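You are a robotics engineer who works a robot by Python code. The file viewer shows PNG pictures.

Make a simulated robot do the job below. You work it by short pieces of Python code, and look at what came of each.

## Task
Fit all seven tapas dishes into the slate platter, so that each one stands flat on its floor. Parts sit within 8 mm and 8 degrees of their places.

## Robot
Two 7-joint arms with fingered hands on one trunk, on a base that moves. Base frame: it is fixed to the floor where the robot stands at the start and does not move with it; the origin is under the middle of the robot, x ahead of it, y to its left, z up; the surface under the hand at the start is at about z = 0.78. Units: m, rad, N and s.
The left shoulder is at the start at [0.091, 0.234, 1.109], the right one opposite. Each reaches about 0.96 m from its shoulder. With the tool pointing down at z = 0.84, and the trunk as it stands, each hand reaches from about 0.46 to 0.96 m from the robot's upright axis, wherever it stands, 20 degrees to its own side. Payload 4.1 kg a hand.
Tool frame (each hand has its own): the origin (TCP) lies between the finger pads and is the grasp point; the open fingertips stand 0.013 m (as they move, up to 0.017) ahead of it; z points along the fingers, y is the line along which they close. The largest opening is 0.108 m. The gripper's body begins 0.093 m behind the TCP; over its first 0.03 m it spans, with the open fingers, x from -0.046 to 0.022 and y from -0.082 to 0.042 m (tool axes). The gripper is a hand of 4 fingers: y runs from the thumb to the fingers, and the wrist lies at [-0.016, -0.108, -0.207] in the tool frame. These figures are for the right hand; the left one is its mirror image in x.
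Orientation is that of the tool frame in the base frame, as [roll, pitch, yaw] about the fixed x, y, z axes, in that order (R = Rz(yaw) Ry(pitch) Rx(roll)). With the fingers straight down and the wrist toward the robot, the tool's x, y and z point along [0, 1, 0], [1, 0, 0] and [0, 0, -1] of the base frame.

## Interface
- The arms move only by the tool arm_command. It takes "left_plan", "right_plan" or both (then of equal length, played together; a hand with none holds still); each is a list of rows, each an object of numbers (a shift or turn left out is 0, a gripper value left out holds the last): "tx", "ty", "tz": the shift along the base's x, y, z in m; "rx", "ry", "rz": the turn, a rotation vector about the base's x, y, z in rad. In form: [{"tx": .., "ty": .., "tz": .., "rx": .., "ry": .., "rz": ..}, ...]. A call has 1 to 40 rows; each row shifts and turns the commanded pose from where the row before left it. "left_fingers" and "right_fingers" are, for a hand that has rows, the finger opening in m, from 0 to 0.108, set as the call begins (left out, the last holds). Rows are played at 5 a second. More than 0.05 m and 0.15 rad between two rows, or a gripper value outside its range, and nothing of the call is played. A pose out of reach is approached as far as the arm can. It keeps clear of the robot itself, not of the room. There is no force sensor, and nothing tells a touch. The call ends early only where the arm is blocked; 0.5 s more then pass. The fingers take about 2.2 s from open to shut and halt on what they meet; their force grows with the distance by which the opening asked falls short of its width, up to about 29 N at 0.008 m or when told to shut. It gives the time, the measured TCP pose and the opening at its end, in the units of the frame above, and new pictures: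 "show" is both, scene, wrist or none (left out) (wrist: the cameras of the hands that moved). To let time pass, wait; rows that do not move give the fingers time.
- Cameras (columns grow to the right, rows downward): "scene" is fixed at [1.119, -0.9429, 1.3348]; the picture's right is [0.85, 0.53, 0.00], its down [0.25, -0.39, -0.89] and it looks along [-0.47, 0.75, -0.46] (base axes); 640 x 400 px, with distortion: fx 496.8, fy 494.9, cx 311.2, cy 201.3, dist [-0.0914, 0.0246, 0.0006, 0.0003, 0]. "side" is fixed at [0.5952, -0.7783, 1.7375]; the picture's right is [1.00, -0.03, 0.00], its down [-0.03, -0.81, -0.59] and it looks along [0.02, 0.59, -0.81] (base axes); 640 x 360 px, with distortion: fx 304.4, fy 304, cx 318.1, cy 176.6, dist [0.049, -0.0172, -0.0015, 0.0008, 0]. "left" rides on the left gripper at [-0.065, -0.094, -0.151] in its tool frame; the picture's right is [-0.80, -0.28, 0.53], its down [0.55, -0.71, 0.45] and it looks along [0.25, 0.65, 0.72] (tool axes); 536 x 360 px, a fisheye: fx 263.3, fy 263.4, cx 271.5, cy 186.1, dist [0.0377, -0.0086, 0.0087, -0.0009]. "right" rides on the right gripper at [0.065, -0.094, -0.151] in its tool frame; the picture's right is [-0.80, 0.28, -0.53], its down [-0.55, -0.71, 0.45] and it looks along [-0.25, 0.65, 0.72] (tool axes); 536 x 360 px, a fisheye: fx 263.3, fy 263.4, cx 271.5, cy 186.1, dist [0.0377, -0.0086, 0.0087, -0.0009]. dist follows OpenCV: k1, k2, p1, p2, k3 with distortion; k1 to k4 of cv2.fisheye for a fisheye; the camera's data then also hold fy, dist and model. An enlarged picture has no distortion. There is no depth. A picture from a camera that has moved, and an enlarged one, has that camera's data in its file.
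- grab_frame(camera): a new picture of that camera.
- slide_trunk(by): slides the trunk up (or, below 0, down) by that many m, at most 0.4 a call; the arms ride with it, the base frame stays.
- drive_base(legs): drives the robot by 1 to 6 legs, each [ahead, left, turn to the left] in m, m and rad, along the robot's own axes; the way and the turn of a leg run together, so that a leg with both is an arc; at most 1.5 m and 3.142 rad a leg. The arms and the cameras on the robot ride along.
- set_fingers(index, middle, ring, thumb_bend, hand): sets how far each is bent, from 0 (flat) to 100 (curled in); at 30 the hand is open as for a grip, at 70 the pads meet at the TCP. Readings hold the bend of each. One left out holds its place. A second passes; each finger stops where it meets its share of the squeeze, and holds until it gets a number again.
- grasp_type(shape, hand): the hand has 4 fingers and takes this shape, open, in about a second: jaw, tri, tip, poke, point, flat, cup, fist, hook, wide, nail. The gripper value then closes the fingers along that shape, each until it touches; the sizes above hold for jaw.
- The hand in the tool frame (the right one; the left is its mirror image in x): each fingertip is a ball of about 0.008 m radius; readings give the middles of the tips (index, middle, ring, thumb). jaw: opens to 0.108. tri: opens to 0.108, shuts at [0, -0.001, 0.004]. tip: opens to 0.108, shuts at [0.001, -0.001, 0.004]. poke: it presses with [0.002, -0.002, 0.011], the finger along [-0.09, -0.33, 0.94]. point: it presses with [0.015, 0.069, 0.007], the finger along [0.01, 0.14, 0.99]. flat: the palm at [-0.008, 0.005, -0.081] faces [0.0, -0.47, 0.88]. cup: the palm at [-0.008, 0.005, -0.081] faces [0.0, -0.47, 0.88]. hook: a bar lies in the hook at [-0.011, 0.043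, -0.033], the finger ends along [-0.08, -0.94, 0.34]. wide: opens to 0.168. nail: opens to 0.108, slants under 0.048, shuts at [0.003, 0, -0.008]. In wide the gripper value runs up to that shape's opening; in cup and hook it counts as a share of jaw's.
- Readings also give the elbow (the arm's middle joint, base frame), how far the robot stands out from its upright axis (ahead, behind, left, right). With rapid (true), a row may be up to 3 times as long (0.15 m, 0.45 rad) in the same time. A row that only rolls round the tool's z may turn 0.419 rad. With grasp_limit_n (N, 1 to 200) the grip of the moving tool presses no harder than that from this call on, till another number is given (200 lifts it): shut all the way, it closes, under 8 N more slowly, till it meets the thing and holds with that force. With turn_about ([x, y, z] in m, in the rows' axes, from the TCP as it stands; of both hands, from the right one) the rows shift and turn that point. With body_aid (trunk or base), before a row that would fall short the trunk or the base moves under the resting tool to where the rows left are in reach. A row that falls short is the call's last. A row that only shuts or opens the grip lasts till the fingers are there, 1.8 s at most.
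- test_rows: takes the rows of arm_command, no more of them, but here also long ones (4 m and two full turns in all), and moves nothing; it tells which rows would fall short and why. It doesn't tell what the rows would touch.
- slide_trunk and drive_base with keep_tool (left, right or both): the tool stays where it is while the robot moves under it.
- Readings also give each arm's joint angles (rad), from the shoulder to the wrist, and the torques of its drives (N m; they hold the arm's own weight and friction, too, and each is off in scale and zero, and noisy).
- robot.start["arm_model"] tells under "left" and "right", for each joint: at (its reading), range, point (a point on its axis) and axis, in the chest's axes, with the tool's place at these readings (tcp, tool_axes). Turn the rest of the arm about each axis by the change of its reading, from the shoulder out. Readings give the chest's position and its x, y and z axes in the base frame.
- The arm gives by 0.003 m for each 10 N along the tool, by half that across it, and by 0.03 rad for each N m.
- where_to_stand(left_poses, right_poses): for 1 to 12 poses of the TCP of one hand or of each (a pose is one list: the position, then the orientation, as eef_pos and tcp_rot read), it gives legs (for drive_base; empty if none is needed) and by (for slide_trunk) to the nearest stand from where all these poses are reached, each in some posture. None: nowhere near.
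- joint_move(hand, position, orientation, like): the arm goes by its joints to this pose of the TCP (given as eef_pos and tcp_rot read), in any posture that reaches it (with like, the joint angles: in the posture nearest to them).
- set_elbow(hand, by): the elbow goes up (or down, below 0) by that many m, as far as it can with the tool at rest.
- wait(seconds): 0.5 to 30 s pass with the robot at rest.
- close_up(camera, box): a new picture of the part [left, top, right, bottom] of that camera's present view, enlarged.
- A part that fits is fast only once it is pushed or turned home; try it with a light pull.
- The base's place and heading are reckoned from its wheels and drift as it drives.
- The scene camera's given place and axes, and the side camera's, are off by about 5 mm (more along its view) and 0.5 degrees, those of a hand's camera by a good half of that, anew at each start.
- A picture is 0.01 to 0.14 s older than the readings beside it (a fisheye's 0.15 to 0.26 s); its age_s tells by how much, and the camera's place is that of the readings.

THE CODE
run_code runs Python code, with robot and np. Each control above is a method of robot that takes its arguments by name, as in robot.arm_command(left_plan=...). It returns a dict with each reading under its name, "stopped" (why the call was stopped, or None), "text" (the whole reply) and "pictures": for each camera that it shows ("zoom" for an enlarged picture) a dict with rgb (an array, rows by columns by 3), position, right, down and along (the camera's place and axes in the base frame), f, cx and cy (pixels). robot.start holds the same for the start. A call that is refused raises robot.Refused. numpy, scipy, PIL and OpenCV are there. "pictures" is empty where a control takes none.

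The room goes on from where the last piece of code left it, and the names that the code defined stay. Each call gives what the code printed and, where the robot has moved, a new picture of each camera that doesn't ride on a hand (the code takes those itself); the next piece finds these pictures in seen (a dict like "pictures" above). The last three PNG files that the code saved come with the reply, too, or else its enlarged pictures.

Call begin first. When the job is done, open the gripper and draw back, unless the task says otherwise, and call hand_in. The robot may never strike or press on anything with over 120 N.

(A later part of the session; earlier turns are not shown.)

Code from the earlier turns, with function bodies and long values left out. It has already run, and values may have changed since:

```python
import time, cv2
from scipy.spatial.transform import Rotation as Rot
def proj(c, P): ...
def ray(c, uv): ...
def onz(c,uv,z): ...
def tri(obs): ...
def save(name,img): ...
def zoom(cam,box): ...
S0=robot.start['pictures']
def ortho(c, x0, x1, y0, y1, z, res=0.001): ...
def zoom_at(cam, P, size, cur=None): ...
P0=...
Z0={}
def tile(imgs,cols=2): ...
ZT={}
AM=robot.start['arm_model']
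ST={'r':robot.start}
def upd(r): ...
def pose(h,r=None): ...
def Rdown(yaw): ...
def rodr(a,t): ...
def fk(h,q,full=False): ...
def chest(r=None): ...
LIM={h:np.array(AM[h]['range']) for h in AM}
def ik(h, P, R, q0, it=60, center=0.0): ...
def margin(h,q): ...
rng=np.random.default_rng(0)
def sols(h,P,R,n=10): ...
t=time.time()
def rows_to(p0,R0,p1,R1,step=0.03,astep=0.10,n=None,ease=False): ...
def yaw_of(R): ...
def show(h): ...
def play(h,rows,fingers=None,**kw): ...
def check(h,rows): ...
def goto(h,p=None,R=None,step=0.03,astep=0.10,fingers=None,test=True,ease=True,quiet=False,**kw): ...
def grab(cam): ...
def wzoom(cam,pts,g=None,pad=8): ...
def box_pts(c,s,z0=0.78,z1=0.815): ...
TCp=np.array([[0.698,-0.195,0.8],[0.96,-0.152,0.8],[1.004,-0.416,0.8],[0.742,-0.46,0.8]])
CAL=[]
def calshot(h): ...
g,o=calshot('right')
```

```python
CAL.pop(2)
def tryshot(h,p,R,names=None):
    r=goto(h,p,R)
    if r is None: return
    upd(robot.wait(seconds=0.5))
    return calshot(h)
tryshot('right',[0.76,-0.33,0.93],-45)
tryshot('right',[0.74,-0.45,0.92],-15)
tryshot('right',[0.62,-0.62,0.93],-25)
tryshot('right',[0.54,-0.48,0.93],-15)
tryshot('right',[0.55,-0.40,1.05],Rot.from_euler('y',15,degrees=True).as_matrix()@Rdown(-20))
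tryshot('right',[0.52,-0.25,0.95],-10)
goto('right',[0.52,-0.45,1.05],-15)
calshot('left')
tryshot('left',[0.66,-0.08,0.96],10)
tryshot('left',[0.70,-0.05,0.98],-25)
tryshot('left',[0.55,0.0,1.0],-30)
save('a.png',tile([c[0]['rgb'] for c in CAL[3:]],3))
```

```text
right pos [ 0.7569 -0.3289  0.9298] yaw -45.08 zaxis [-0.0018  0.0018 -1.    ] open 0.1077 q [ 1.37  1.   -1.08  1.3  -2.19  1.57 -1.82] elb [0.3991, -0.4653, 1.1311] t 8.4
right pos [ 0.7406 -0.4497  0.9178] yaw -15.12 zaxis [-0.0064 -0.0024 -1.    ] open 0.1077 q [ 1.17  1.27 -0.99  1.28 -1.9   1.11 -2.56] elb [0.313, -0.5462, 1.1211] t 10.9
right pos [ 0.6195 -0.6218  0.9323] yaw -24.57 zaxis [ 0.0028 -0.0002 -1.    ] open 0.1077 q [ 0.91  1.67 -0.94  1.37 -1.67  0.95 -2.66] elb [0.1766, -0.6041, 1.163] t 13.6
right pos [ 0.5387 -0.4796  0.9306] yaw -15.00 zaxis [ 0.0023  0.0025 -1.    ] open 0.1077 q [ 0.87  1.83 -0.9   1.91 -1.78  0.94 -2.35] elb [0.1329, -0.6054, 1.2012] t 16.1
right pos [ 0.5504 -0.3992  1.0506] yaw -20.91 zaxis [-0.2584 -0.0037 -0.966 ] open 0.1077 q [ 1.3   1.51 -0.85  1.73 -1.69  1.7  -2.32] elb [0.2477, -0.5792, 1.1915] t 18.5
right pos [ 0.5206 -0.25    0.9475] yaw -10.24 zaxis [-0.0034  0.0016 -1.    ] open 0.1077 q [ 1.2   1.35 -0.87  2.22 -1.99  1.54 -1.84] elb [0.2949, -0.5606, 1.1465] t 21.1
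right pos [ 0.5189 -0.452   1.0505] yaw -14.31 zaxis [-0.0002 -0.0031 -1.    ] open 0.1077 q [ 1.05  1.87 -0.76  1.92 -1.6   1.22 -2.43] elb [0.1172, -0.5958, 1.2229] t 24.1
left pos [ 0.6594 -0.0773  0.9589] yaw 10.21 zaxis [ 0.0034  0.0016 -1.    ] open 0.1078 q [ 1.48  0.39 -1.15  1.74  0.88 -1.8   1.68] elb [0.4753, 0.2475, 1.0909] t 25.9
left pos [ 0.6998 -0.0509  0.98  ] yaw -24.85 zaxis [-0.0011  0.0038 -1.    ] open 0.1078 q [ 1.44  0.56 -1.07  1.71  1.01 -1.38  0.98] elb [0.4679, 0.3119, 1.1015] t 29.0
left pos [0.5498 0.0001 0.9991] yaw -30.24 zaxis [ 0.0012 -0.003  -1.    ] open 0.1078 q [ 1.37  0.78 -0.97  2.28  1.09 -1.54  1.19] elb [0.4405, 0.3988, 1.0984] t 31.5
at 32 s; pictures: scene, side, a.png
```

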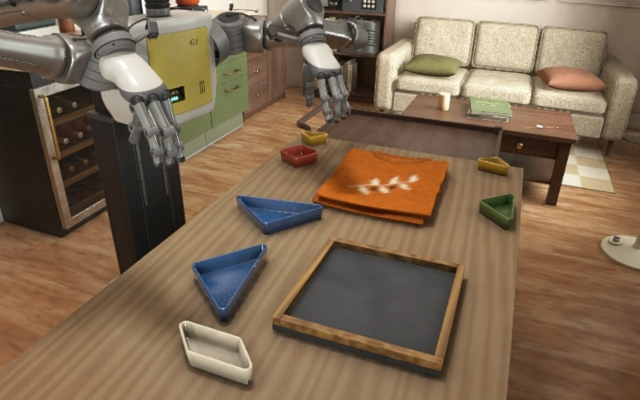

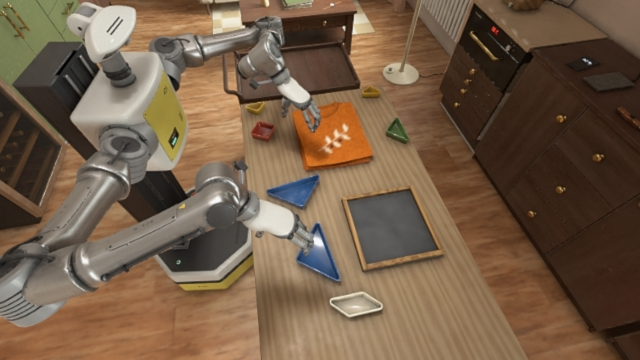

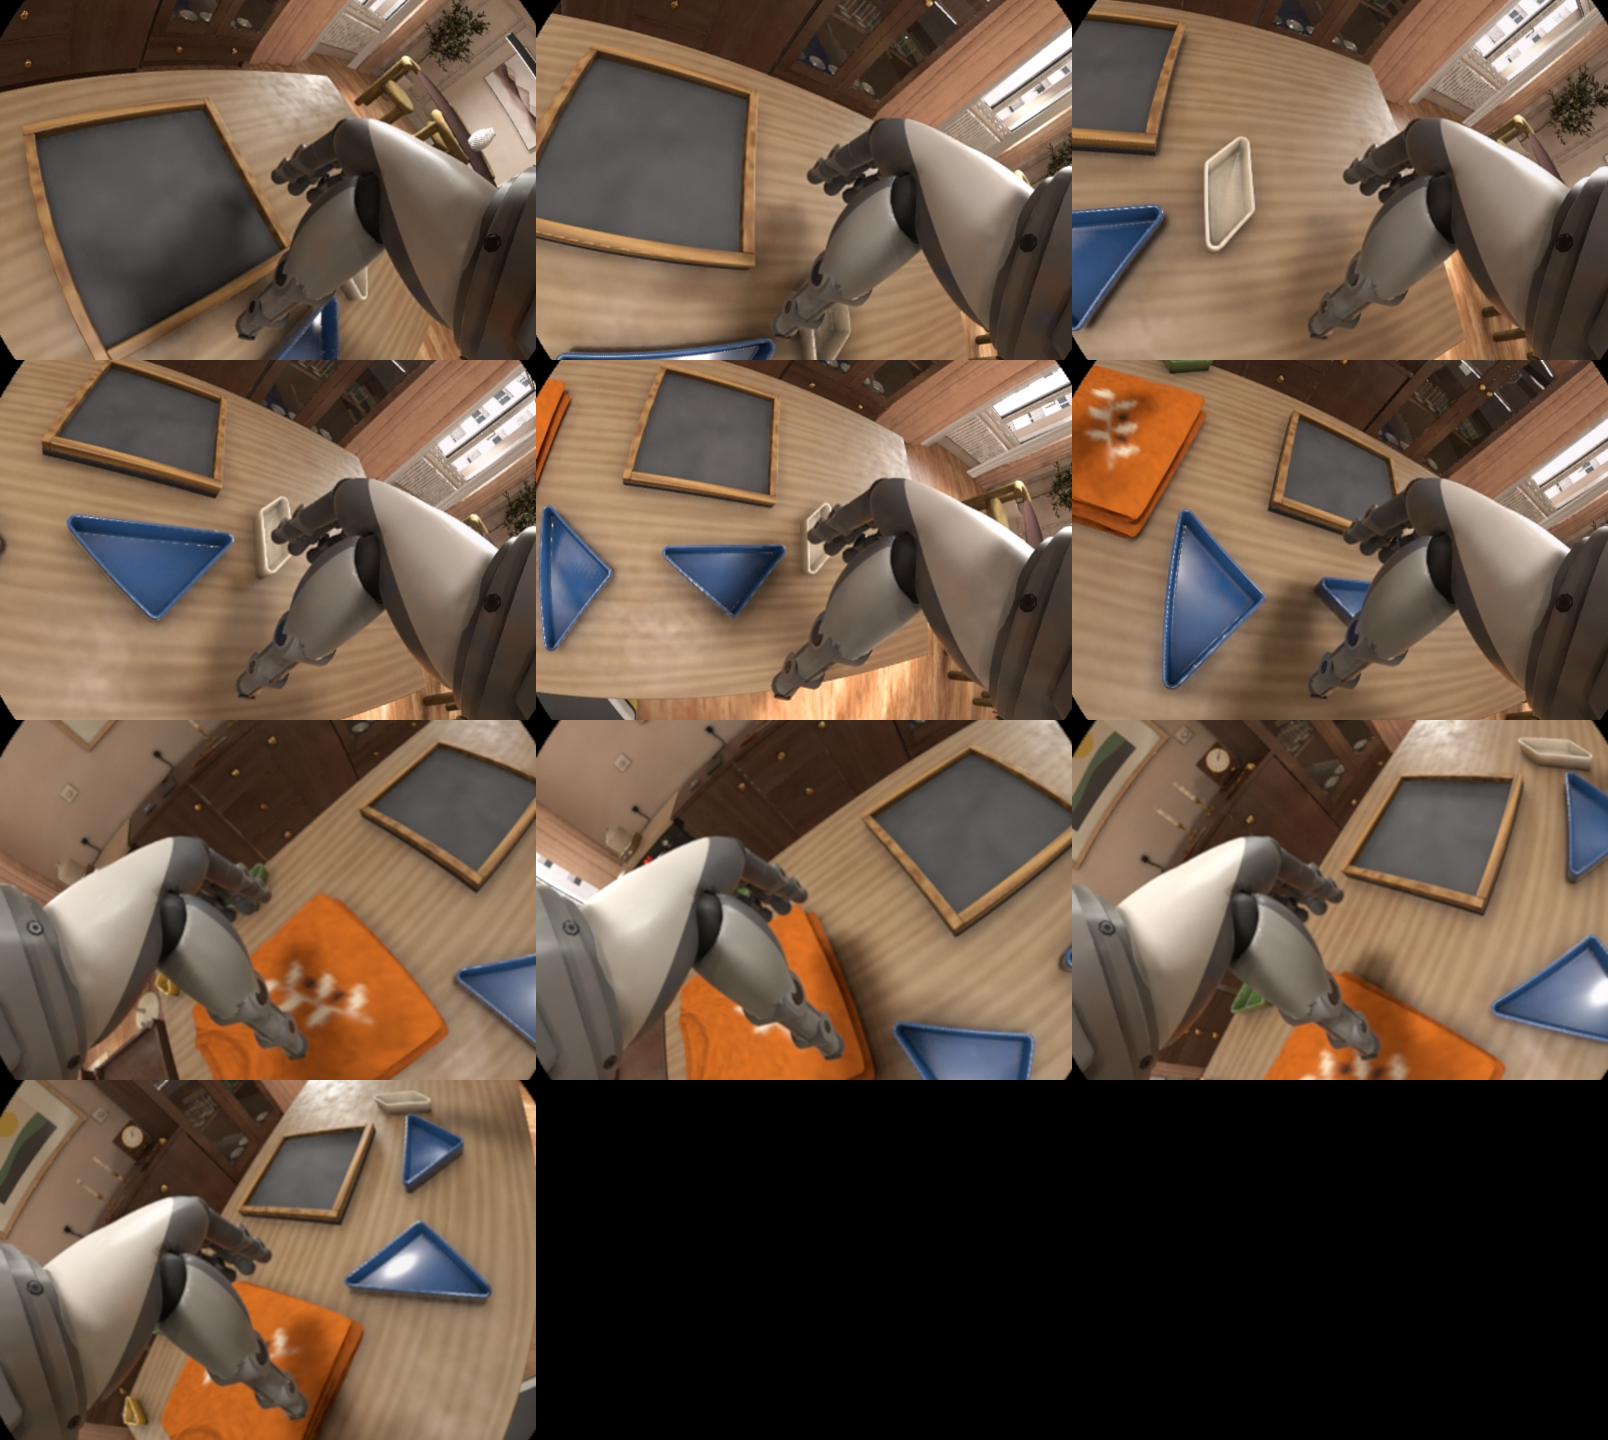

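```python
src=r'''
from scipy.ndimage import map_coordinates, gaussian_filter, gaussian_filter1d
s2=np.sqrt(2)
POLY={'L':[(-2,0),(2,0),(0,2)],'M':[(-s2,0),(s2,0),(0,s2)],'S':[(-1,0),(1,0),(0,1)],
      'Q':[(0,0),(s2,0),(s2,s2),(0,s2)],'P':[(0,0),(2,0),(1,1),(-1,1)]}
POLY={k:np.array(v,float)-np.mean(v,0) for k,v in POLY.items()}
KIND=dict(B1='L',B2='L',G='M',Y1='S',Y2='S',R='Q',W='P')
def inset(V,d):
    n=len(V); E=np.roll(V,-1,0)-V; E/=np.linalg.norm(E,axis=1,keepdims=True); N=np.c_[E[:,1],-E[:,0]]
    c=(N*V).sum(1)-d
    return np.array([np.linalg.solve(np.array([N[i-1],N[i]]),[c[i-1],c[i]]) for i in range(n)]),N
_OC={}
def outline(kind,S,g,r):
    V,N=inset(POLY[kind]*S/4,g+r); P=[];Q=[]
    for i in range(len(V)):
        j=(i+1)%len(V); L=np.linalg.norm(POLY[kind][j]-POLY[kind][i]); m=int(L*11)
        t=(np.arange(m)+0.5)/m
        P.append(V[i]+np.outer(t,V[j]-V[i])+r*N[i]); Q.append(np.tile(N[i],(m,1)))
        a0=np.arctan2(N[i,1],N[i,0]); da=(np.arctan2(N[j,1],N[j,0])-a0)%(2*np.pi); m=int(round(da/0.3927))
        a=a0+da*(np.arange(m)+0.5)/m; nn=np.c_[np.cos(a),np.sin(a)]
        P.append(V[j]+r*nn); Q.append(nn)
    return np.vstack(P),np.vstack(Q),V
def objRT(name,X):
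    p=X[name]; R=rv2m(np.array([p[3],p[4],0]))@rodr([0,0,1],p[5])
    return R,np.array([p[0],p[1],p[2]+X['zt'][0]])
def rv2m(v):
    t=np.linalg.norm(v)
    return np.eye(3) if t<1e-12 else rodr(v/t,t)
def dish_edges(name,X,C):
    # returns points, outward directions (3D), tangents, visible, type
    S,g,r,h,f,fb,t=X['shape']; R,T=objRT(name,X); c=R.T@(C-T)
    P,N,V=outline(KIND[name],S,g,r); n=len(P)
    dn=((c[:2]-P)*N).sum(1); near=dn>0
    dz=np.where(near,c[2],c[2]-h); L=np.hypot(dn,dz)
    mn=dz/L; mz=-dn/L   # profile normal at the silhouette
    ff=np.where(near,fb,f); zc=np.where(near,fb,h-f)
    A=np.c_[P+N*(ff*(mn-1))[:,None],zc+ff*mz]; NA=np.c_[N*mn[:,None],mz]; TA=np.c_[-N[:,1],N[:,0],np.zeros(n)]
    tyA=np.where(near,1,0); vA=np.ones(n,bool)
    # inner top edge of near walls
    dz=c[2]-h; L=np.hypot(dn,dz); mn=-dz/L; mz=dn/L
    B=np.c_[P+N*(-t+f+f*mn)[:,None],h-f+f*mz]; NB=np.c_[N*mn[:,None],mz]
    straight=(np.abs(N-np.roll(N,1,0)).sum(1)<1e-9)&(np.abs(N-np.roll(N,-1,0)).sum(1)<1e-9)
    vB=near&straight
    # upright silhouettes at corners
    PV=[];NV=[];vV=[]; _,NE=inset(POLY[KIND[name]],0)
    for j in range(len(V)):
        d=c[:2]-V[j]; d=d/np.linalg.norm(d)
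        for sg in (1,-1):
            m=sg*np.array([-d[1],d[0]])
            ok=(NE[j-1][0]*m[1]-NE[j-1][1]*m[0]>0) and (m[0]*NE[j][1]-m[1]*NE[j][0]>0)
            for zz in (0.25,0.42,0.58,0.75):
                PV.append([*(V[j]+r*m),zz*h]); NV.append([m[0],m[1],0]); vV.append(ok)
    k=len(PV)
    PP=np.vstack([A,B,PV]); NN=np.vstack([NA,NB,NV]); TT=np.vstack([TA,TA,np.tile([0,0,1.],(k,1))])
    return PP@R.T+T,NN@R.T,TT@R.T,np.r_[vA,vB,vV],np.r_[tyA,np.full(n,2),np.full(k,3)]
def tray_edges(name,X,C):
    ai,ao,hf,ht=X['tshape']; R,T=objRT('T',X); c=R.T@(C-T); bev=0.001
    PP=[];NN=[];TT=[];VV=[];TY=[]; s=np.linspace(-0.93,0.93,30); m=len(s)
    for k in range(4):
        n=np.array([np.cos(k*np.pi/2),np.sin(k*np.pi/2),0]); t=np.array([-n[1],n[0],0]); up=np.array([0,0,1.])
        dn=c@n
        def add(a,z,half,out,vis,ty):
            p=a*n+np.outer(s*half,t)+z*up; PP.append(p); NN.append(np.tile(out,(m,1))); TT.append(np.tile(t,(m,1))); TY.append(np.full(m,ty))
            if ty==5:
                q=p+(c-p)*((ht-z)/(c[2]-z)); vis=vis&(np.abs(q[:,:2]).max(1)<ai+1e-4)&(np.abs(q@t)<ai-0.003)
            VV.append(np.broadcast_to(vis,(m,)))
        d=np.array([dn-ai,c[2]-ht]); d/=np.linalg.norm(d); e=-d[1]*n+d[0]*up
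        add(ai+bev+bev*(e@n),ht-bev+bev*e[2],ai,e,np.bool_(dn>ai),4)     # near inner top edge
        add(ai,hf,ai,-n-0*up,np.bool_(dn<ai-0.02),5)                     # far floor edge
        add(ao,hf,ao,-up,np.bool_(dn>ao+0.08),6)                         # wood/slate border outside
        add(ao,0.0003,ao,n,np.bool_(dn>ao+0.08),7)                       # bottom
    PP=np.vstack(PP);NN=np.vstack(NN);TT=np.vstack(TT)
    return PP@R.T+T,NN@R.T,TT@R.T,np.concatenate(VV),np.concatenate(TY)
def edges(name,X,C): return tray_edges(name,X,C) if name=='T' else dish_edges(name,X,C)
def camof(pic,X):
    c=dict(pic); A=np.array([pic['right'],pic['down'],pic['along']]).T; p=np.array(pic['position'],float)
    U,_,Vt=np.linalg.svd(A); A=U@Vt
    e=X['cam_'+pic['cam']]; p=p+A@e[:3]; A=A@rv2m(e[3:])
    if pic.get('view'):
        e=X[pic['view']]; p=p+e[:3]; A=rv2m(e[3:])@A
    if pic.get('stand'):
        R,t=standRT(pic['stand'],X); p=R@p+t; A=R@A
    c['position']=p; c['right'],c['down'],c['along']=A.T
    return c
PIV=np.array([0.8,-0.3,0.8])
def standRT(s,X):
    e=X[s]; R=rv2m(e[3:]); return R,PIV+e[:3]-R@PIV
def deps(pic,name):
    d=['cam_'+pic['cam'],name,'zt','tshape' if name=='T' else 'shape']
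    for k in ('view','stand'):
        if pic.get(k): d.append(pic[k])
    return d
def feat(pic,key):
    F=pic.setdefault('_f',{})
    if key not in F:
        I=pic['rgb'].astype(np.float32); R,G,B=I[...,0],I[...,1],I[...,2]; s=R+G+B+60
        F[key]=gaussian_filter({'B':lambda:(B-R)/s,'R':lambda:(R-G)/s,'G':lambda:1.6*(G-R)/s,'Y':lambda:1.3*(G-B)/s,'W':lambda:(G+B)/700,'T':lambda:(R-B)/s,'D':lambda:-(R-B)/s*0.7-(R+G)/1200,'lum':lambda:np.log(s)*0.5}[key](),0.6)
    return F[key]
HM=np.array([(264,172),(298,140),(332,126),(342,111),(382,111),(442,141),(500,176),(540,156),(540,364),(416,364),(402,292),(378,260),(338,309),(292,329),(250,346),(228,332),(236,303),(271,268),(296,212),(276,199)],np.float32)
def hidden(P,C,X,name,others):
    # points hidden by other dishes (as solid prisms) or by the platter's rim
    hid=np.zeros(len(P),bool); S,g,r,h=X['shape'][:4]
    for o in others:
        if o==name: continue
        R,T=objRT(o,X); p=(P-T)@R; c=R.T@(C-T); D=c-p
        if o=='T':
            ai,ao,hf,ht=X['tshape']; boxes=[]
            for k in range(4):
                n=np.array([np.cos(k*np.pi/2),np.sin(k*np.pi/2),0]); t=np.array([-n[1],n[0],0])
                boxes.append((np.array([n,-n,t,-t,[0,0,1],[0,0,-1]]),np.array([ao,-ai+0.0005,ao,ao,ht+0.001,0])))
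        else:
            V,N=inset(POLY[KIND[o]]*S/4,g-0.001); NN=np.vstack([np.c_[N,np.zeros(len(N))],[0,0,1],[0,0,-1]])
            boxes=[(NN,np.r_[(N*V).sum(1),h+0.001,0])]
        for NN,cc in boxes:
            a=D@NN.T; b=cc-p@NN.T; a=np.where(np.abs(a)<1e-9,1e-9,a); t=b/a
            t0=np.where(a<0,t,-1).max(1); t1=np.where(a>0,t,9).min(1)
            hid|=(t1>np.maximum(t0,0.002))
    return hid
def match(pic,name,X,rad_mm,others=(),types=(0,1,3,4,5,6,7),thr=0.012):
    c=camof(pic,X); P,N,T,vis,ty=edges(name,X,c['position'])
    dist=(P-c['position'])@c['along']; vis=vis&np.isin(ty,types)&(dist>0.03)
    if others: vis&=~hidden(P,c['position'],X,name,others)
    uv=proj(c,P); t2=proj(c,P+1e-4*T)-uv; t2/=np.linalg.norm(t2,axis=1,keepdims=True)+1e-12
    n2=np.c_[t2[:,1],-t2[:,0]]; n2*=np.sign(((proj(c,P+1e-4*N)-uv)*n2).sum(1))[:,None]
    H,W=pic['rgb'].shape[:2]; vis&=(uv[:,0]>4)&(uv[:,0]<W-5)&(uv[:,1]>4)&(uv[:,1]<H-5)
    if pic['cam'] in('left','right') and pic.get('handmask',True):
        f=dict(S0[pic['cam']]); f.update({k:c[k] for k in['position','right','down','along']}); w=proj(f,P)
        if pic['cam']=='left': w[:,0]=540-w[:,0]
        vis&=np.array([cv2.pointPolygonTest(HM,(float(a),float(b)),False)<0 for a,b in w])
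    if pic.get('occl') is not None: vis&=~pic['occl'](P,c['position'])
    idx=np.where(vis)[0]
    if len(idx)==0: return None
    ppm=c['f']/np.median(dist[idx])/1000; L=max(2.5,rad_mm*ppm); s=np.arange(-L-2,L+2.01,0.5)
    out=[]
    for i in idx:
        key={4:'T',5:'T',6:'T',7:'D',2:'lum'}.get(ty[i],name[0])
        if ty[i]==1 and name=='W': key='W'
        F=feat(pic,key); q=uv[i]+s[:,None,None]*n2[i]+np.array([-1.5,0,1.5])[None,:,None]*t2[i]
        v=map_coordinates(F,[q[...,1],q[...,0]],order=1,mode='nearest').mean(1)
        gr=-np.gradient(gaussian_filter1d(v,1.0),0.5)
        if ty[i]==2: gr=np.abs(gr)
        w=gr*np.exp(-0.5*(s/(L*0.9))**2); k=4+np.argmax(w[4:-4])
        if gr[k]<thr or gr[k]<gr[k-1] or gr[k]<gr[k+1]: continue
        den=gr[k-1]-2*gr[k]+gr[k+1]; off=0.5*(gr[k-1]-gr[k+1])/den if den<0 else 0
        out.append((i,s[k]+0.5*off))
    if len(out)<3: return None
    ii=np.array([o[0] for o in out]); off=np.array([o[1] for o in out])
    sig=np.sqrt(0.5**2+(0.15*ppm)**2)*np.select([ty[ii]==1,ty[ii]==7,ty[ii]==2,ty[ii]==5],[2.0,2.5,1.5,1.3],1.0)
    return dict(pic=pic,name=name,idx=ii,q=uv[ii]+off[:,None]*n2[ii],n=n2[ii],sig=sig,ppm=ppm,nvis=len(idx),ty=ty[ii])
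def resid(m,X):
    c=camof(m['pic'],X); P=edges(m['name'],X,c['position'])[0][m['idx']]
    return ((proj(c,P)-m['q'])*m['n']).sum(1)
def solve(M,X,PRI,free,iters=3,scale=1.0,wt=0.15):
    off={};n=0
    for k in free: off[k]=n; n+=len(X[k])
    for it in range(iters):
        Hh=np.zeros((n,n)); b=np.zeros(n)
        for m in M:
            r0=resid(m,X); J=[];I=[]
            for k in deps(m['pic'],m['name']):
                if k not in off: continue
                for j in range(len(X[k])):
                    if PRI[k][1][j]<2e-6: continue
                    X[k][j]+=1e-6; J.append((resid(m,X)-r0)/1e-6); X[k][j]-=1e-6; I.append(off[k]+j)
            if not I: continue
            J=np.array(J).T; u=r0/m['sig']; w=wt/(1+(u/(1.5*scale))**2)/m['sig']**2
            Hh[np.ix_(I,I)]+=J.T@(J*w[:,None]); b[I]-=J.T@(w*r0)
        for k in free:
            mu,sg=PRI[k]; I=np.arange(off[k],off[k]+len(mu)); Hh[I,I]+=1/np.square(sg); b[I]-=(X[k]-mu)/np.square(sg)
        d=np.linalg.solve(Hh,b)
        for k in free: X[k]+=d[off[k]:off[k]+len(X[k])]
    sd=np.sqrt(np.diag(np.linalg.inv(Hh)))
    return {k:sd[off[k]:off[k]+len(X[k])] for k in free}
def fit(pairs,X,PRI,free,rads=(8,5,3,2),others=(),types=(0,1,3,4,5,6,7),iters=2):
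    for rad in rads:
        M=[match(p,nm,X,rad,others,types) for p,nm in pairs]; M=[m for m in M if m is not None and len(m['idx'])>=6]
        sd=solve(M,X,PRI,free,iters,scale=max(1,rad/1.5))
    return M,sd
def overlay(pic,names,X,M=(),others=(),k=1):
    c=camof(pic,X); I=cv2.resize(pic['rgb'],None,fx=k,fy=k,interpolation=cv2.INTER_CUBIC).copy()
    def dot(u,col):
        if np.all(np.abs(u)<5000): cv2.circle(I,(int(((u[0]+.5)*k-.5)*16),int(((u[1]+.5)*k-.5)*16)),14,col,-1,cv2.LINE_AA,4)
    for nm in names:
        P,N,T,vis,ty=edges(nm,X,c['position']); vis=vis&((P-c['position'])@c['along']>0.02)
        if others: vis=vis&~hidden(P,c['position'],X,nm,others)
        for u in proj(c,P[vis]): dot(u,(0,255,0) if nm!='G' else (255,255,255))
    for m in M:
        if m['pic'] is pic:
            for u in m['q']: dot(u,(255,0,255))
    return I
def report(M,X):
    for m in M:
        r=resid(m,X)/m['ppm']; print('%s %s %s n=%d/%d med|r|=%.2fmm in=%.2f'%(m['pic']['cam'],m['pic'].get('view',''),m['name'],len(r),m['nvis'],np.median(np.abs(r)),np.mean(np.abs(r)<0.8)))
'''
open('fitlib.py','w').write(src); exec(src)
X={'zt':np.array([0.783]),'shape':np.array([0.232,0.001,0.005,0.030,0.0015,0.002,0.004]),'tshape':np.array([0.119,0.134,0.011,0.024])}
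PRI={'zt':(np.array([0.78]),np.array([0.01])),'shape':(X['shape'].copy(),np.array([0.02,0.003,0.003,0.005,0.0005,0.001,0.001])),'tshape':(X['tshape'].copy(),np.full(4,0.01))}
def addp(k,mu,sg): X[k]=np.array(mu,float); PRI[k]=(np.array(mu,float),np.array(sg,float))
for c in ['scene','side']: addp('cam_'+c,np.zeros(6),[0.005,0.005,0.008,0.008,0.008,0.008])
for c in ['left','right']: addp('cam_'+c,np.zeros(6),[0.003,0.003,0.004,0.005,0.005,0.005])
FLAT=[0.05,0.05,1e-6,1e-6,1e-6,0.5]
def from_pts(kind,pts):
    V=POLY[kind]*0.232/4; V=inset(V,0.004)[0]; pts=np.array(pts); a=V-V.mean(0); b=pts-pts.mean(0)
    th=np.arctan2((a[:,0]*b[:,1]-a[:,1]*b[:,0]).sum(),(a*b).sum()); R=rodr([0,0,1],th)[:2,:2]
    return [*(pts.mean(0)-R@V.mean(0)),0,0,0,th]
zs=0.813
def sp(k,uv): return onz(Z0[k,'side'],np.array(uv,float),zs)[:,:2]
addp('T',[0.851,-0.305,0,0,0,np.radians(9.5)],FLAT)
addp('B1',from_pts('L',sp('B1',[(484,106),(174,203),(389,297)])),FLAT)
addp('B2',from_pts('L',sp('B2',[(462,354),(335,17),(209,236)])),FLAT)
addp('W',from_pts('P',sp('W',[(286,262),(486,197),(370,114),(173,170)])),FLAT)
addp('R',from_pts('Q',sp('R',[(257,194),(358,221),(399,147),(303,127)])),FLAT)
addp('G',from_pts('M',sp('G',[(397,234),(326,105),(265,177)])),FLAT)
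addp('Y1',from_pts('S',sp('Y1',[(377,153),(267,179),(338,208)])),FLAT)
addp('Y2',from_pts('S',sp('Y2',[(271,179),(380,179),(320,143)])),FLAT)
for (k,c),p in list(Z0.items())+list(ZT.items()): p['cam']=c
for k in KIND: print(k,X[k])
save('a.png',tile([overlay(Z0[k,c],[k],X) for k in ['T','B1','W','Y1'] for c in ['scene','side']]))
save('b.png',tile([overlay(z,[z['obj']],X) for g,o in CAL[:9] for z in o[:1]],3))
```

```text
B1 [ 0.5376 -0.162   0.      0.      0.     -2.8077]
B2 [ 0.606  -0.402   0.      0.      0.      1.8643]
G [0.9611 0.1373 0.     0.     0.     1.7394]
Y1 [ 0.3507  0.2995  0.      0.      0.     -2.8205]
Y2 [ 0.8837  0.3929  0.      0.      0.     -0.0345]
R [ 0.3938  0.1553  0.      0.      0.     -0.3507]
W [ 0.7109 -0.5583  0.      0.      0.      0.1987]
at 32 s; pictures: a.png, b.png
```

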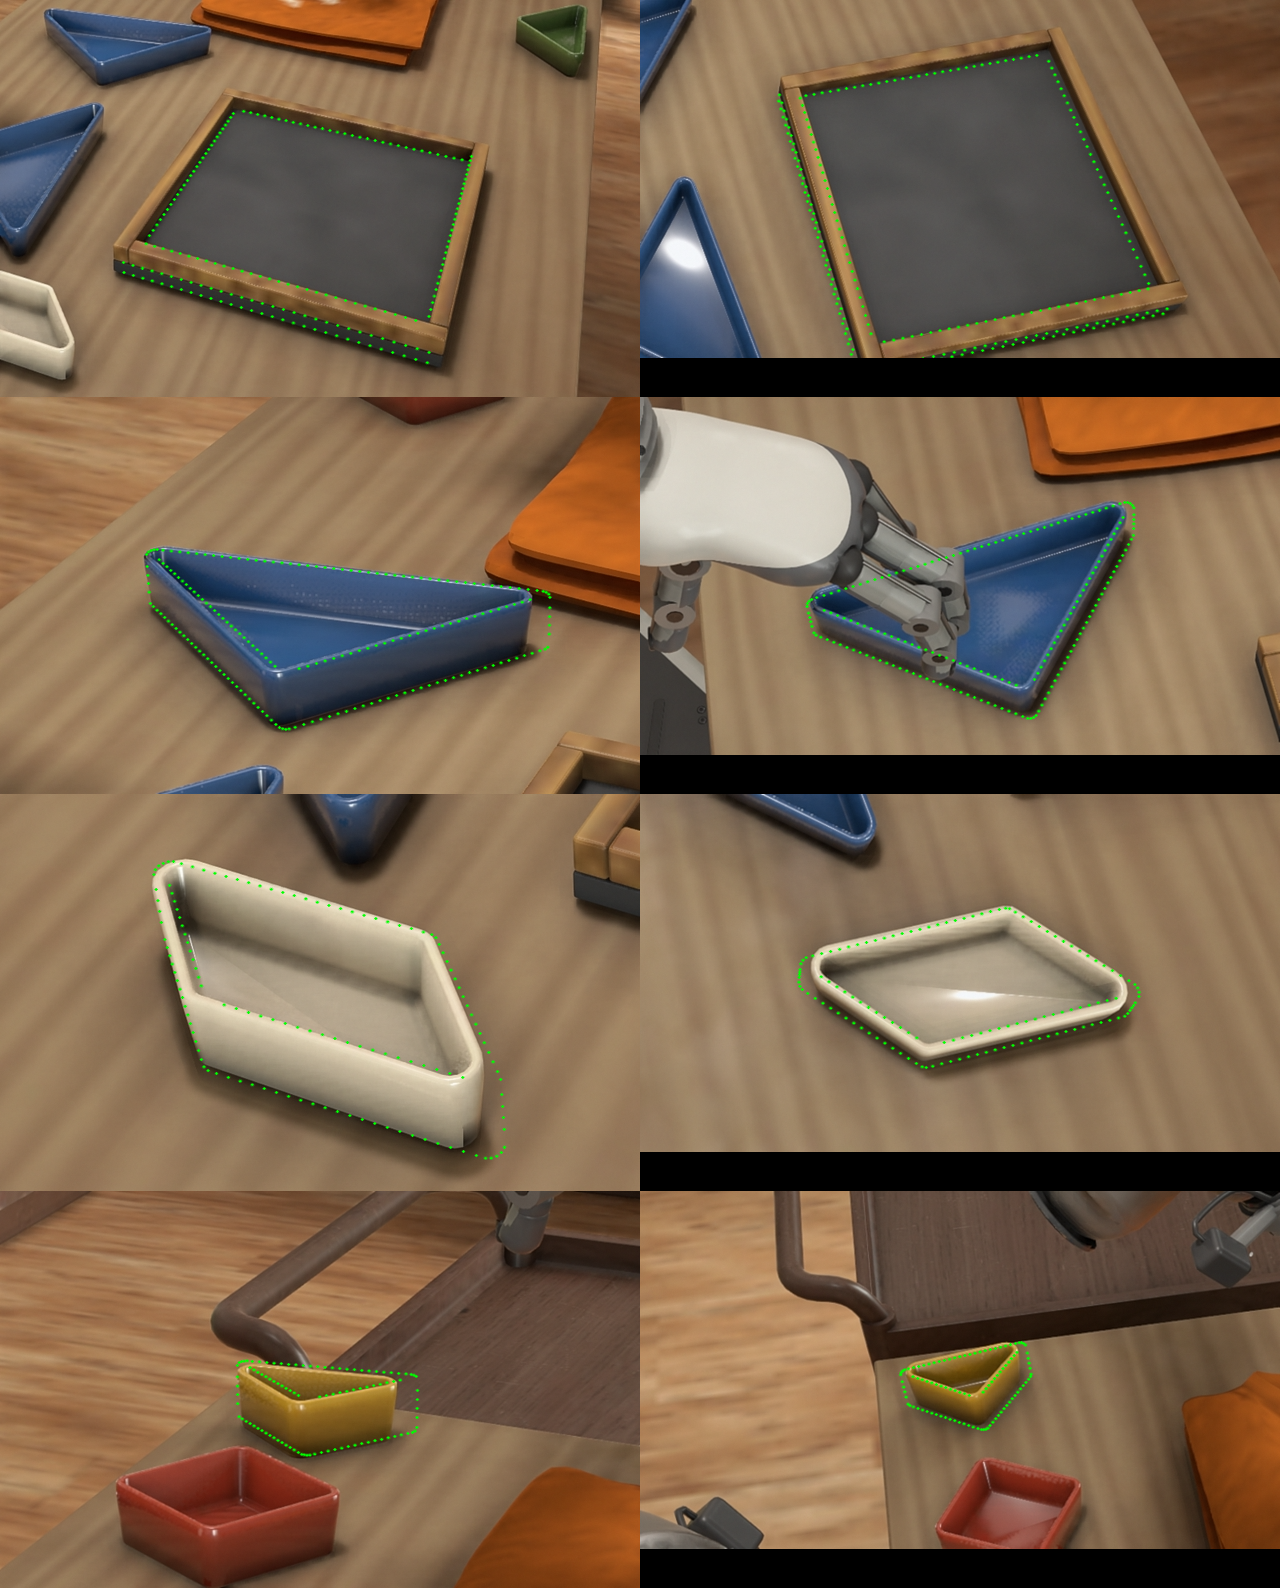

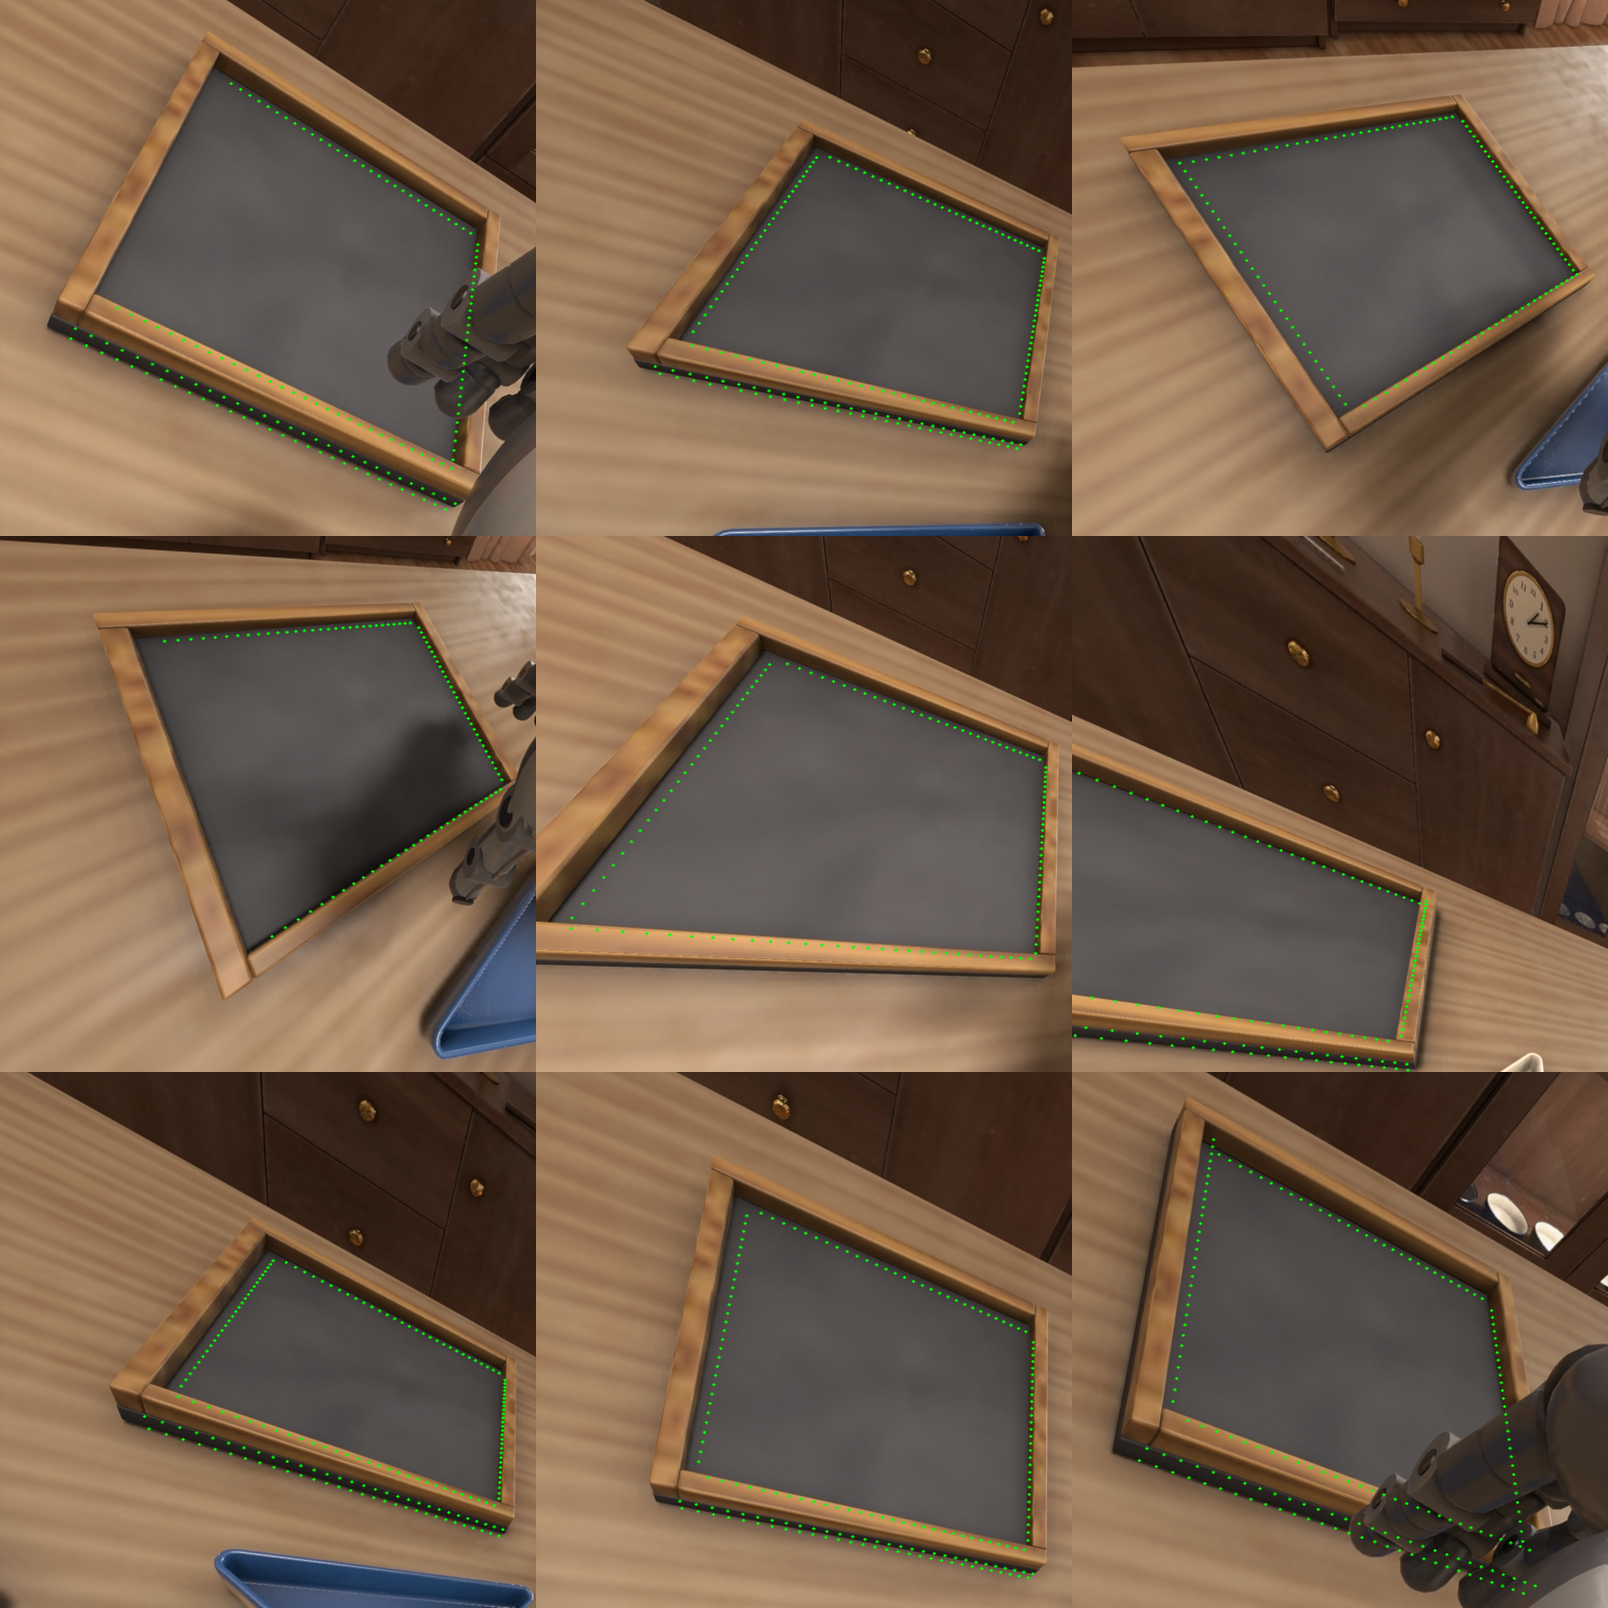

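```python
X['shape'][2]=0.0065; X['T'][:2]=[0.853,-0.302]; X['tshape'][0]=0.121; X['tshape'][1]=0.136
pairs=[]
for (k,c),p in Z0.items():
    if not (k=='B1' and c=='side'): pairs.append((p,k))
for p in ZT.values(): pairs.append((p,'T'))
for cam in ['scene','side']:
    p=zoom_at(cam,P0['B1'],0.3); p['cam']=cam; pairs.append((p,'B1'))
views=[]
for i,(g,o) in enumerate(CAL):
    v='v%d'%i; addp(v,np.zeros(6),[0.0004]*3+[0.0012]*3); views.append(v); g['view']=v
    for z in o: z['view']=v; pairs.append((z,z['obj']))
t=time.time()
cams=['cam_scene','cam_side','cam_left','cam_right']
free=['zt','T']+list(KIND)+cams
M,sd=fit(pairs,X,PRI,free+['tshape'],rads=(9,6),iters=2)
print(time.time()-t)
M,sd=fit(pairs,X,PRI,free+['tshape','shape']+views,rads=(4,),iters=2)
print(time.time()-t)
for k in free+['tshape','shape']: print(k,X[k],sd[k])
```

```text
10.710493326187134
13.833321809768677
zt [0.7811] [0.0016]
T [ 0.8554 -0.2997  0.      0.      0.      0.1749] [0.0006 0.0006 0.     0.     0.     0.0011]
B1 [ 0.5344 -0.1555  0.      0.      0.     -2.8147] [0.0006 0.0006 0.     0.     0.     0.0013]
B2 [ 0.6083 -0.3972  0.      0.      0.      1.8651] [0.0005 0.0006 0.     0.     0.     0.0012]
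G [0.9645 0.1443 0.     0.     0.     1.7467] [0.0008 0.0009 0.     0.     0.     0.0027]
Y1 [ 0.3474  0.3062  0.      0.      0.     -2.8198] [0.0011 0.0011 0.     0.     0.     0.012 ]
Y2 [ 0.8852  0.3982  0.      0.      0.     -0.0521] [0.001  0.0012 0.     0.     0.     0.0134]
R [ 0.3912  0.1571  0.      0.      0.     -0.3438] [0.0009 0.0009 0.     0.     0.     0.0079]
W [ 0.7118 -0.5538  0.      0.      0.      0.1817] [0.0006 0.0006 0.     0.     0.     0.0017]
cam_scene [ 0.004  -0.0004 -0.0032  0.0014  0.0012 -0.0081] [0.0011 0.0014 0.0013 0.0004 0.001  0.0006]
cam_side [-0.0049 -0.0016  0.0012  0.      0.0039 -0.0045] [0.0011 0.0014 0.0015 0.001  0.001  0.0009]
cam_left [ 0.002  -0.0003  0.003   0.0003 -0.0017  0.0006] [0.0009 0.0009 0.0012 0.001  0.0011 0.001 ]
cam_right [-0.0001  0.0002  0.0016  0.0022 -0.0028  0.0042] [0.001  0.0008 0.0012 0.0008 0.0008 0.001 ]
tshape [0.1208 0.135  0.0137 0.0283] [0.0002 0.0002 0.0002 0.0003]
shape [0.2393 0.0022 0.0082 0.0312 0.0012 0.0041 0.004 ] [0.0007 0.0001 0.0001 0.0003 0.0004 0.0005 0.001 ]
at 32 s; pictures: 137_zoom.png, 138_zoom.png
```

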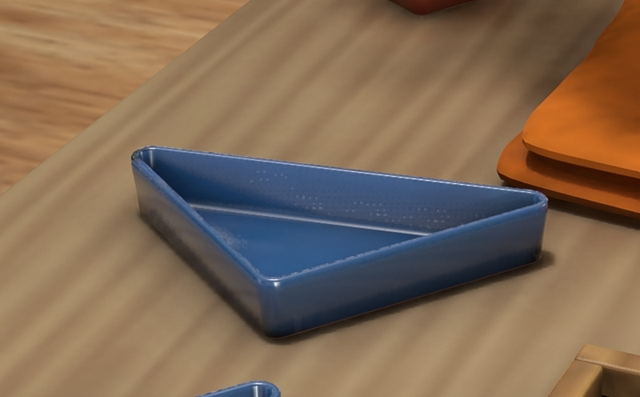

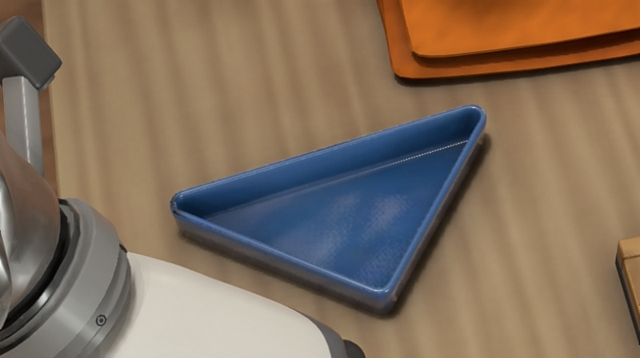

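```python
M,sd=fit(pairs,X,PRI,free+['tshape','shape']+views,rads=(3,2,1.5),iters=2,types=(0,1,2,3,4,5,6,7))
for k in free+['tshape','shape']: print(k,X[k]*1000,sd[k]*1000)
for v in views: print(v,X[v]*1000)
report(M,X)
save('a.png',tile([overlay(Z0[k,c],[k],X,M) for k in ['B2','W','R','Y2'] for c in ['scene','side']]))
save('b.png',tile([overlay(z,[z['obj']],X,M) for i,nm in [(5,'W'),(6,'B2'),(8,'B1'),(3,'T'),(6,'T'),(12,'B1')] for z in CAL[i][1] if z['obj']==nm],3))
```

```text
zt [781.2901] [1.5808]
T [ 854.0254 -299.2802    0.        0.        0.      174.3718] [0.5792 0.5723 0.001  0.001  0.001  1.1018]
B1 [  533.5426  -154.6592     0.         0.         0.     -2815.1263] [0.5924 0.5879 0.001  0.001  0.001  1.4312]
B2 [ 607.1407 -396.5025    0.        0.        0.     1865.1609] [0.5536 0.5519 0.001  0.001  0.001  1.2376]
G [ 963.0442  143.2205    0.        0.        0.     1746.4388] [0.8151 0.9338 0.001  0.001  0.001  2.832 ]
Y1 [  346.7368   307.3195     0.         0.         0.     -2826.5836] [ 1.0242  1.0902  0.001   0.001   0.001  13.4614]
Y2 [884.7636 397.0134   0.       0.       0.     -31.2098] [ 1.0239  1.2436  0.001   0.001   0.001  13.1435]
R [ 390.9336  158.4276    0.        0.        0.     -348.2226] [0.8616 0.898  0.001  0.001  0.001  8.5902]
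W [ 710.5798 -552.9705    0.        0.        0.      177.9597] [0.6087 0.6035 0.001  0.001  0.001  1.6382]
cam_scene [ 2.6954 -0.4955 -0.2228  1.4734  2.1049 -7.4244] [1.0669 1.4186 1.2238 0.4067 1.0396 0.593 ]
cam_side [-3.288  -2.5196  3.0157 -0.227   1.932  -2.1197] [1.1466 1.4483 1.5101 1.0029 1.0145 0.9298]
cam_left [ 2.4789  0.3941  2.9675  0.5024 -1.5571  1.3711] [0.9561 0.9448 1.1994 1.0334 1.0888 1.0722]
cam_right [-0.2666  0.3126  1.0641  0.6178 -3.6964  3.5342] [0.9444 0.8306 1.1716 0.8428 0.8336 0.9728]
tshape [120.5876 134.7752  13.5013  28.1736] [0.1575 0.1703 0.2564 0.3225]
shape [238.6484   1.5622   9.3262  30.8202   1.7847   3.755    3.2463] [0.6748 0.128  0.1019 0.3195 0.3732 0.5182 0.1014]
v0 [0.2777 0.242  0.5606 0.8418 0.17   0.508 ]
v1 [-0.0767  0.4929 -0.4896  0.8974  0.7628  0.3531]
v2 [ 0.0481 -0.211  -0.0979 -0.6398  0.043  -0.1348]
v3 [ 0.1126  0.1731 -0.4417  0.1591  0.0375  0.4988]
v4 [-0.4872 -0.0844 -0.3899 -0.4858  1.      0.36  ]
v5 [ 0.2602 -0.1544  0.465   0.336  -1.3951 -1.3681]
v6 [-0.1124 -0.3244 -0.2907 -1.2445  0.0289 -0.1109]
v7 [-0.1558  0.133   0.4338  0.9676  1.3105 -0.2784]
v8 [ 0.1313 -0.319   0.29   -0.7088 -1.5666 -0.1356]
v9 [-0.2507 -0.2999 -0.2697 -0.326   1.8215 -0.044 ]
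v10 [ 0.2166  0.2504 -0.2311  0.8658  0.3841  0.4766]
v11 [ 0.1123 -0.1252  0.16   -0.9595 -0.3055 -0.9923]
v12 [-0.0694  0.196   0.2925 -0.4923 -1.3494  0.5322]
scene  B1 n=109/188 med|r|=0.13mm in=0.98
scene  B2 n=117/201 med|r|=0.24mm in=0.97
side  B2 n=84/146 med|r|=0.31mm in=1.00
scene  W n=97/131 med|r|=0.23mm in=0.93
side  W n=87/131 med|r|=0.20mm in=0.78
scene  R n=73/110 med|r|=0.29mm in=1.00
side  R n=74/110 med|r|=0.26mm in=0.99
scene  Y1 n=53/102 med|r|=0.30mm in=0.98
side  Y1 n=70/102 med|r|=0.31mm in=0.94
scene  Y2 n=51/96 med|r|=0.13mm in=1.00
side  Y2 n=56/96 med|r|=0.10mm in=1.00
scene  G n=100/119 med|r|=0.07mm in=1.00
side  G n=78/119 med|r|=0.23mm in=0.95
scene  T n=120/178 med|r|=0.33mm in=0.85
side  T n=188/220 med|r|=0.09mm in=0.96
scene  T n=19/24 med|r|=0.18mm in=1.00
side  T n=46/59 med|r|=0.19mm in=1.00
scene  T n=21/23 med|r|=0.08mm in=1.00
side  T n=25/39 med|r|=0.28mm in=1.00
scene  T n=30/34 med|r|=0.08mm in=1.00
side  T n=74/80 med|r|=0.07mm in=1.00
scene  T n=37/41 med|r|=0.07mm in=1.00
side  T n=91/94 med|r|=0.11mm in=1.00
scene  B1 n=141/188 med|r|=0.13mm in=0.99
side  B1 n=97/188 med|r|=0.12mm in=0.80
right v0 T n=100/121 med|r|=0.13mm in=0.97
right v0 B2 n=56/92 med|r|=0.09mm in=0.61
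right v0 B1 n=86/159 med|r|=1.27mm in=0.08
right v1 T n=149/178 med|r|=0.15mm in=1.00
right v1 B2 n=56/122 med|r|=0.21mm in=1.00
right v1 B1 n=30/73 med|r|=0.25mm in=0.77
right v1 W n=49/74 med|r|=0.16mm in=0.80
right v2 T n=59/120 med|r|=0.41mm in=0.81
right v2 B2 n=26/114 med|r|=0.56mm in=0.73
right v2 B1 n=18/118 med|r|=0.37mm in=0.89
right v3 T n=80/120 med|r|=0.37mm in=0.99
right v3 B2 n=55/86 med|r|=0.13mm in=1.00
right v3 W n=15/25 med|r|=0.18mm in=1.00
right v4 T n=104/120 med|r|=0.09mm in=1.00
right v4 B2 n=79/172 med|r|=0.10mm in=0.89
right v4 W n=24/32 med|r|=0.03mm in=1.00
right v5 T n=79/113 med|r|=0.10mm in=1.00
right v5 B2 n=61/117 med|r|=0.08mm in=0.93
right v5 W n=107/131 med|r|=0.08mm in=0.84
right v6 T n=132/176 med|r|=0.15mm in=1.00
right v6 B2 n=128/188 med|r|=0.23mm in=1.00
right v6 B1 n=29/50 med|r|=0.11mm in=0.90
right v6 W n=55/88 med|r|=0.11mm in=0.98
right v7 T n=107/178 med|r|=0.16mm in=0.95
right v7 B2 n=75/159 med|r|=0.06mm in=0.96
right v7 B1 n=53/188 med|r|=0.40mm in=0.87
right v7 W n=33/79 med|r|=0.40mm in=0.73
right v8 T n=89/113 med|r|=0.07mm in=1.00
right v8 B2 n=28/51 med|r|=0.16mm in=1.00
right v8 B1 n=77/159 med|r|=0.27mm in=0.66
left v9 T n=194/239 med|r|=0.25mm in=0.97
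left v9 B1 n=48/132 med|r|=0.16mm in=0.77
left v10 T n=141/179 med|r|=0.16mm in=0.98
left v10 B2 n=42/81 med|r|=0.04mm in=0.98
left v10 B1 n=50/122 med|r|=0.06mm in=0.96
left v11 T n=165/239 med|r|=0.16mm in=1.00
left v11 B2 n=85/171 med|r|=0.11mm in=1.00
left v11 B1 n=82/148 med|r|=0.18mm in=0.96
left v11 W n=78/131 med|r|=0.07mm in=1.00
left v12 T n=155/238 med|r|=0.10mm in=0.99
left v12 B2 n=43/159 med|r|=0.13mm in=0.95
left v12 B1 n=67/172 med|r|=0.11mm in=1.00
left v12 W n=90/131 med|r|=0.05mm in=1.00
at 32 s; pictures: a.png, b.png
```

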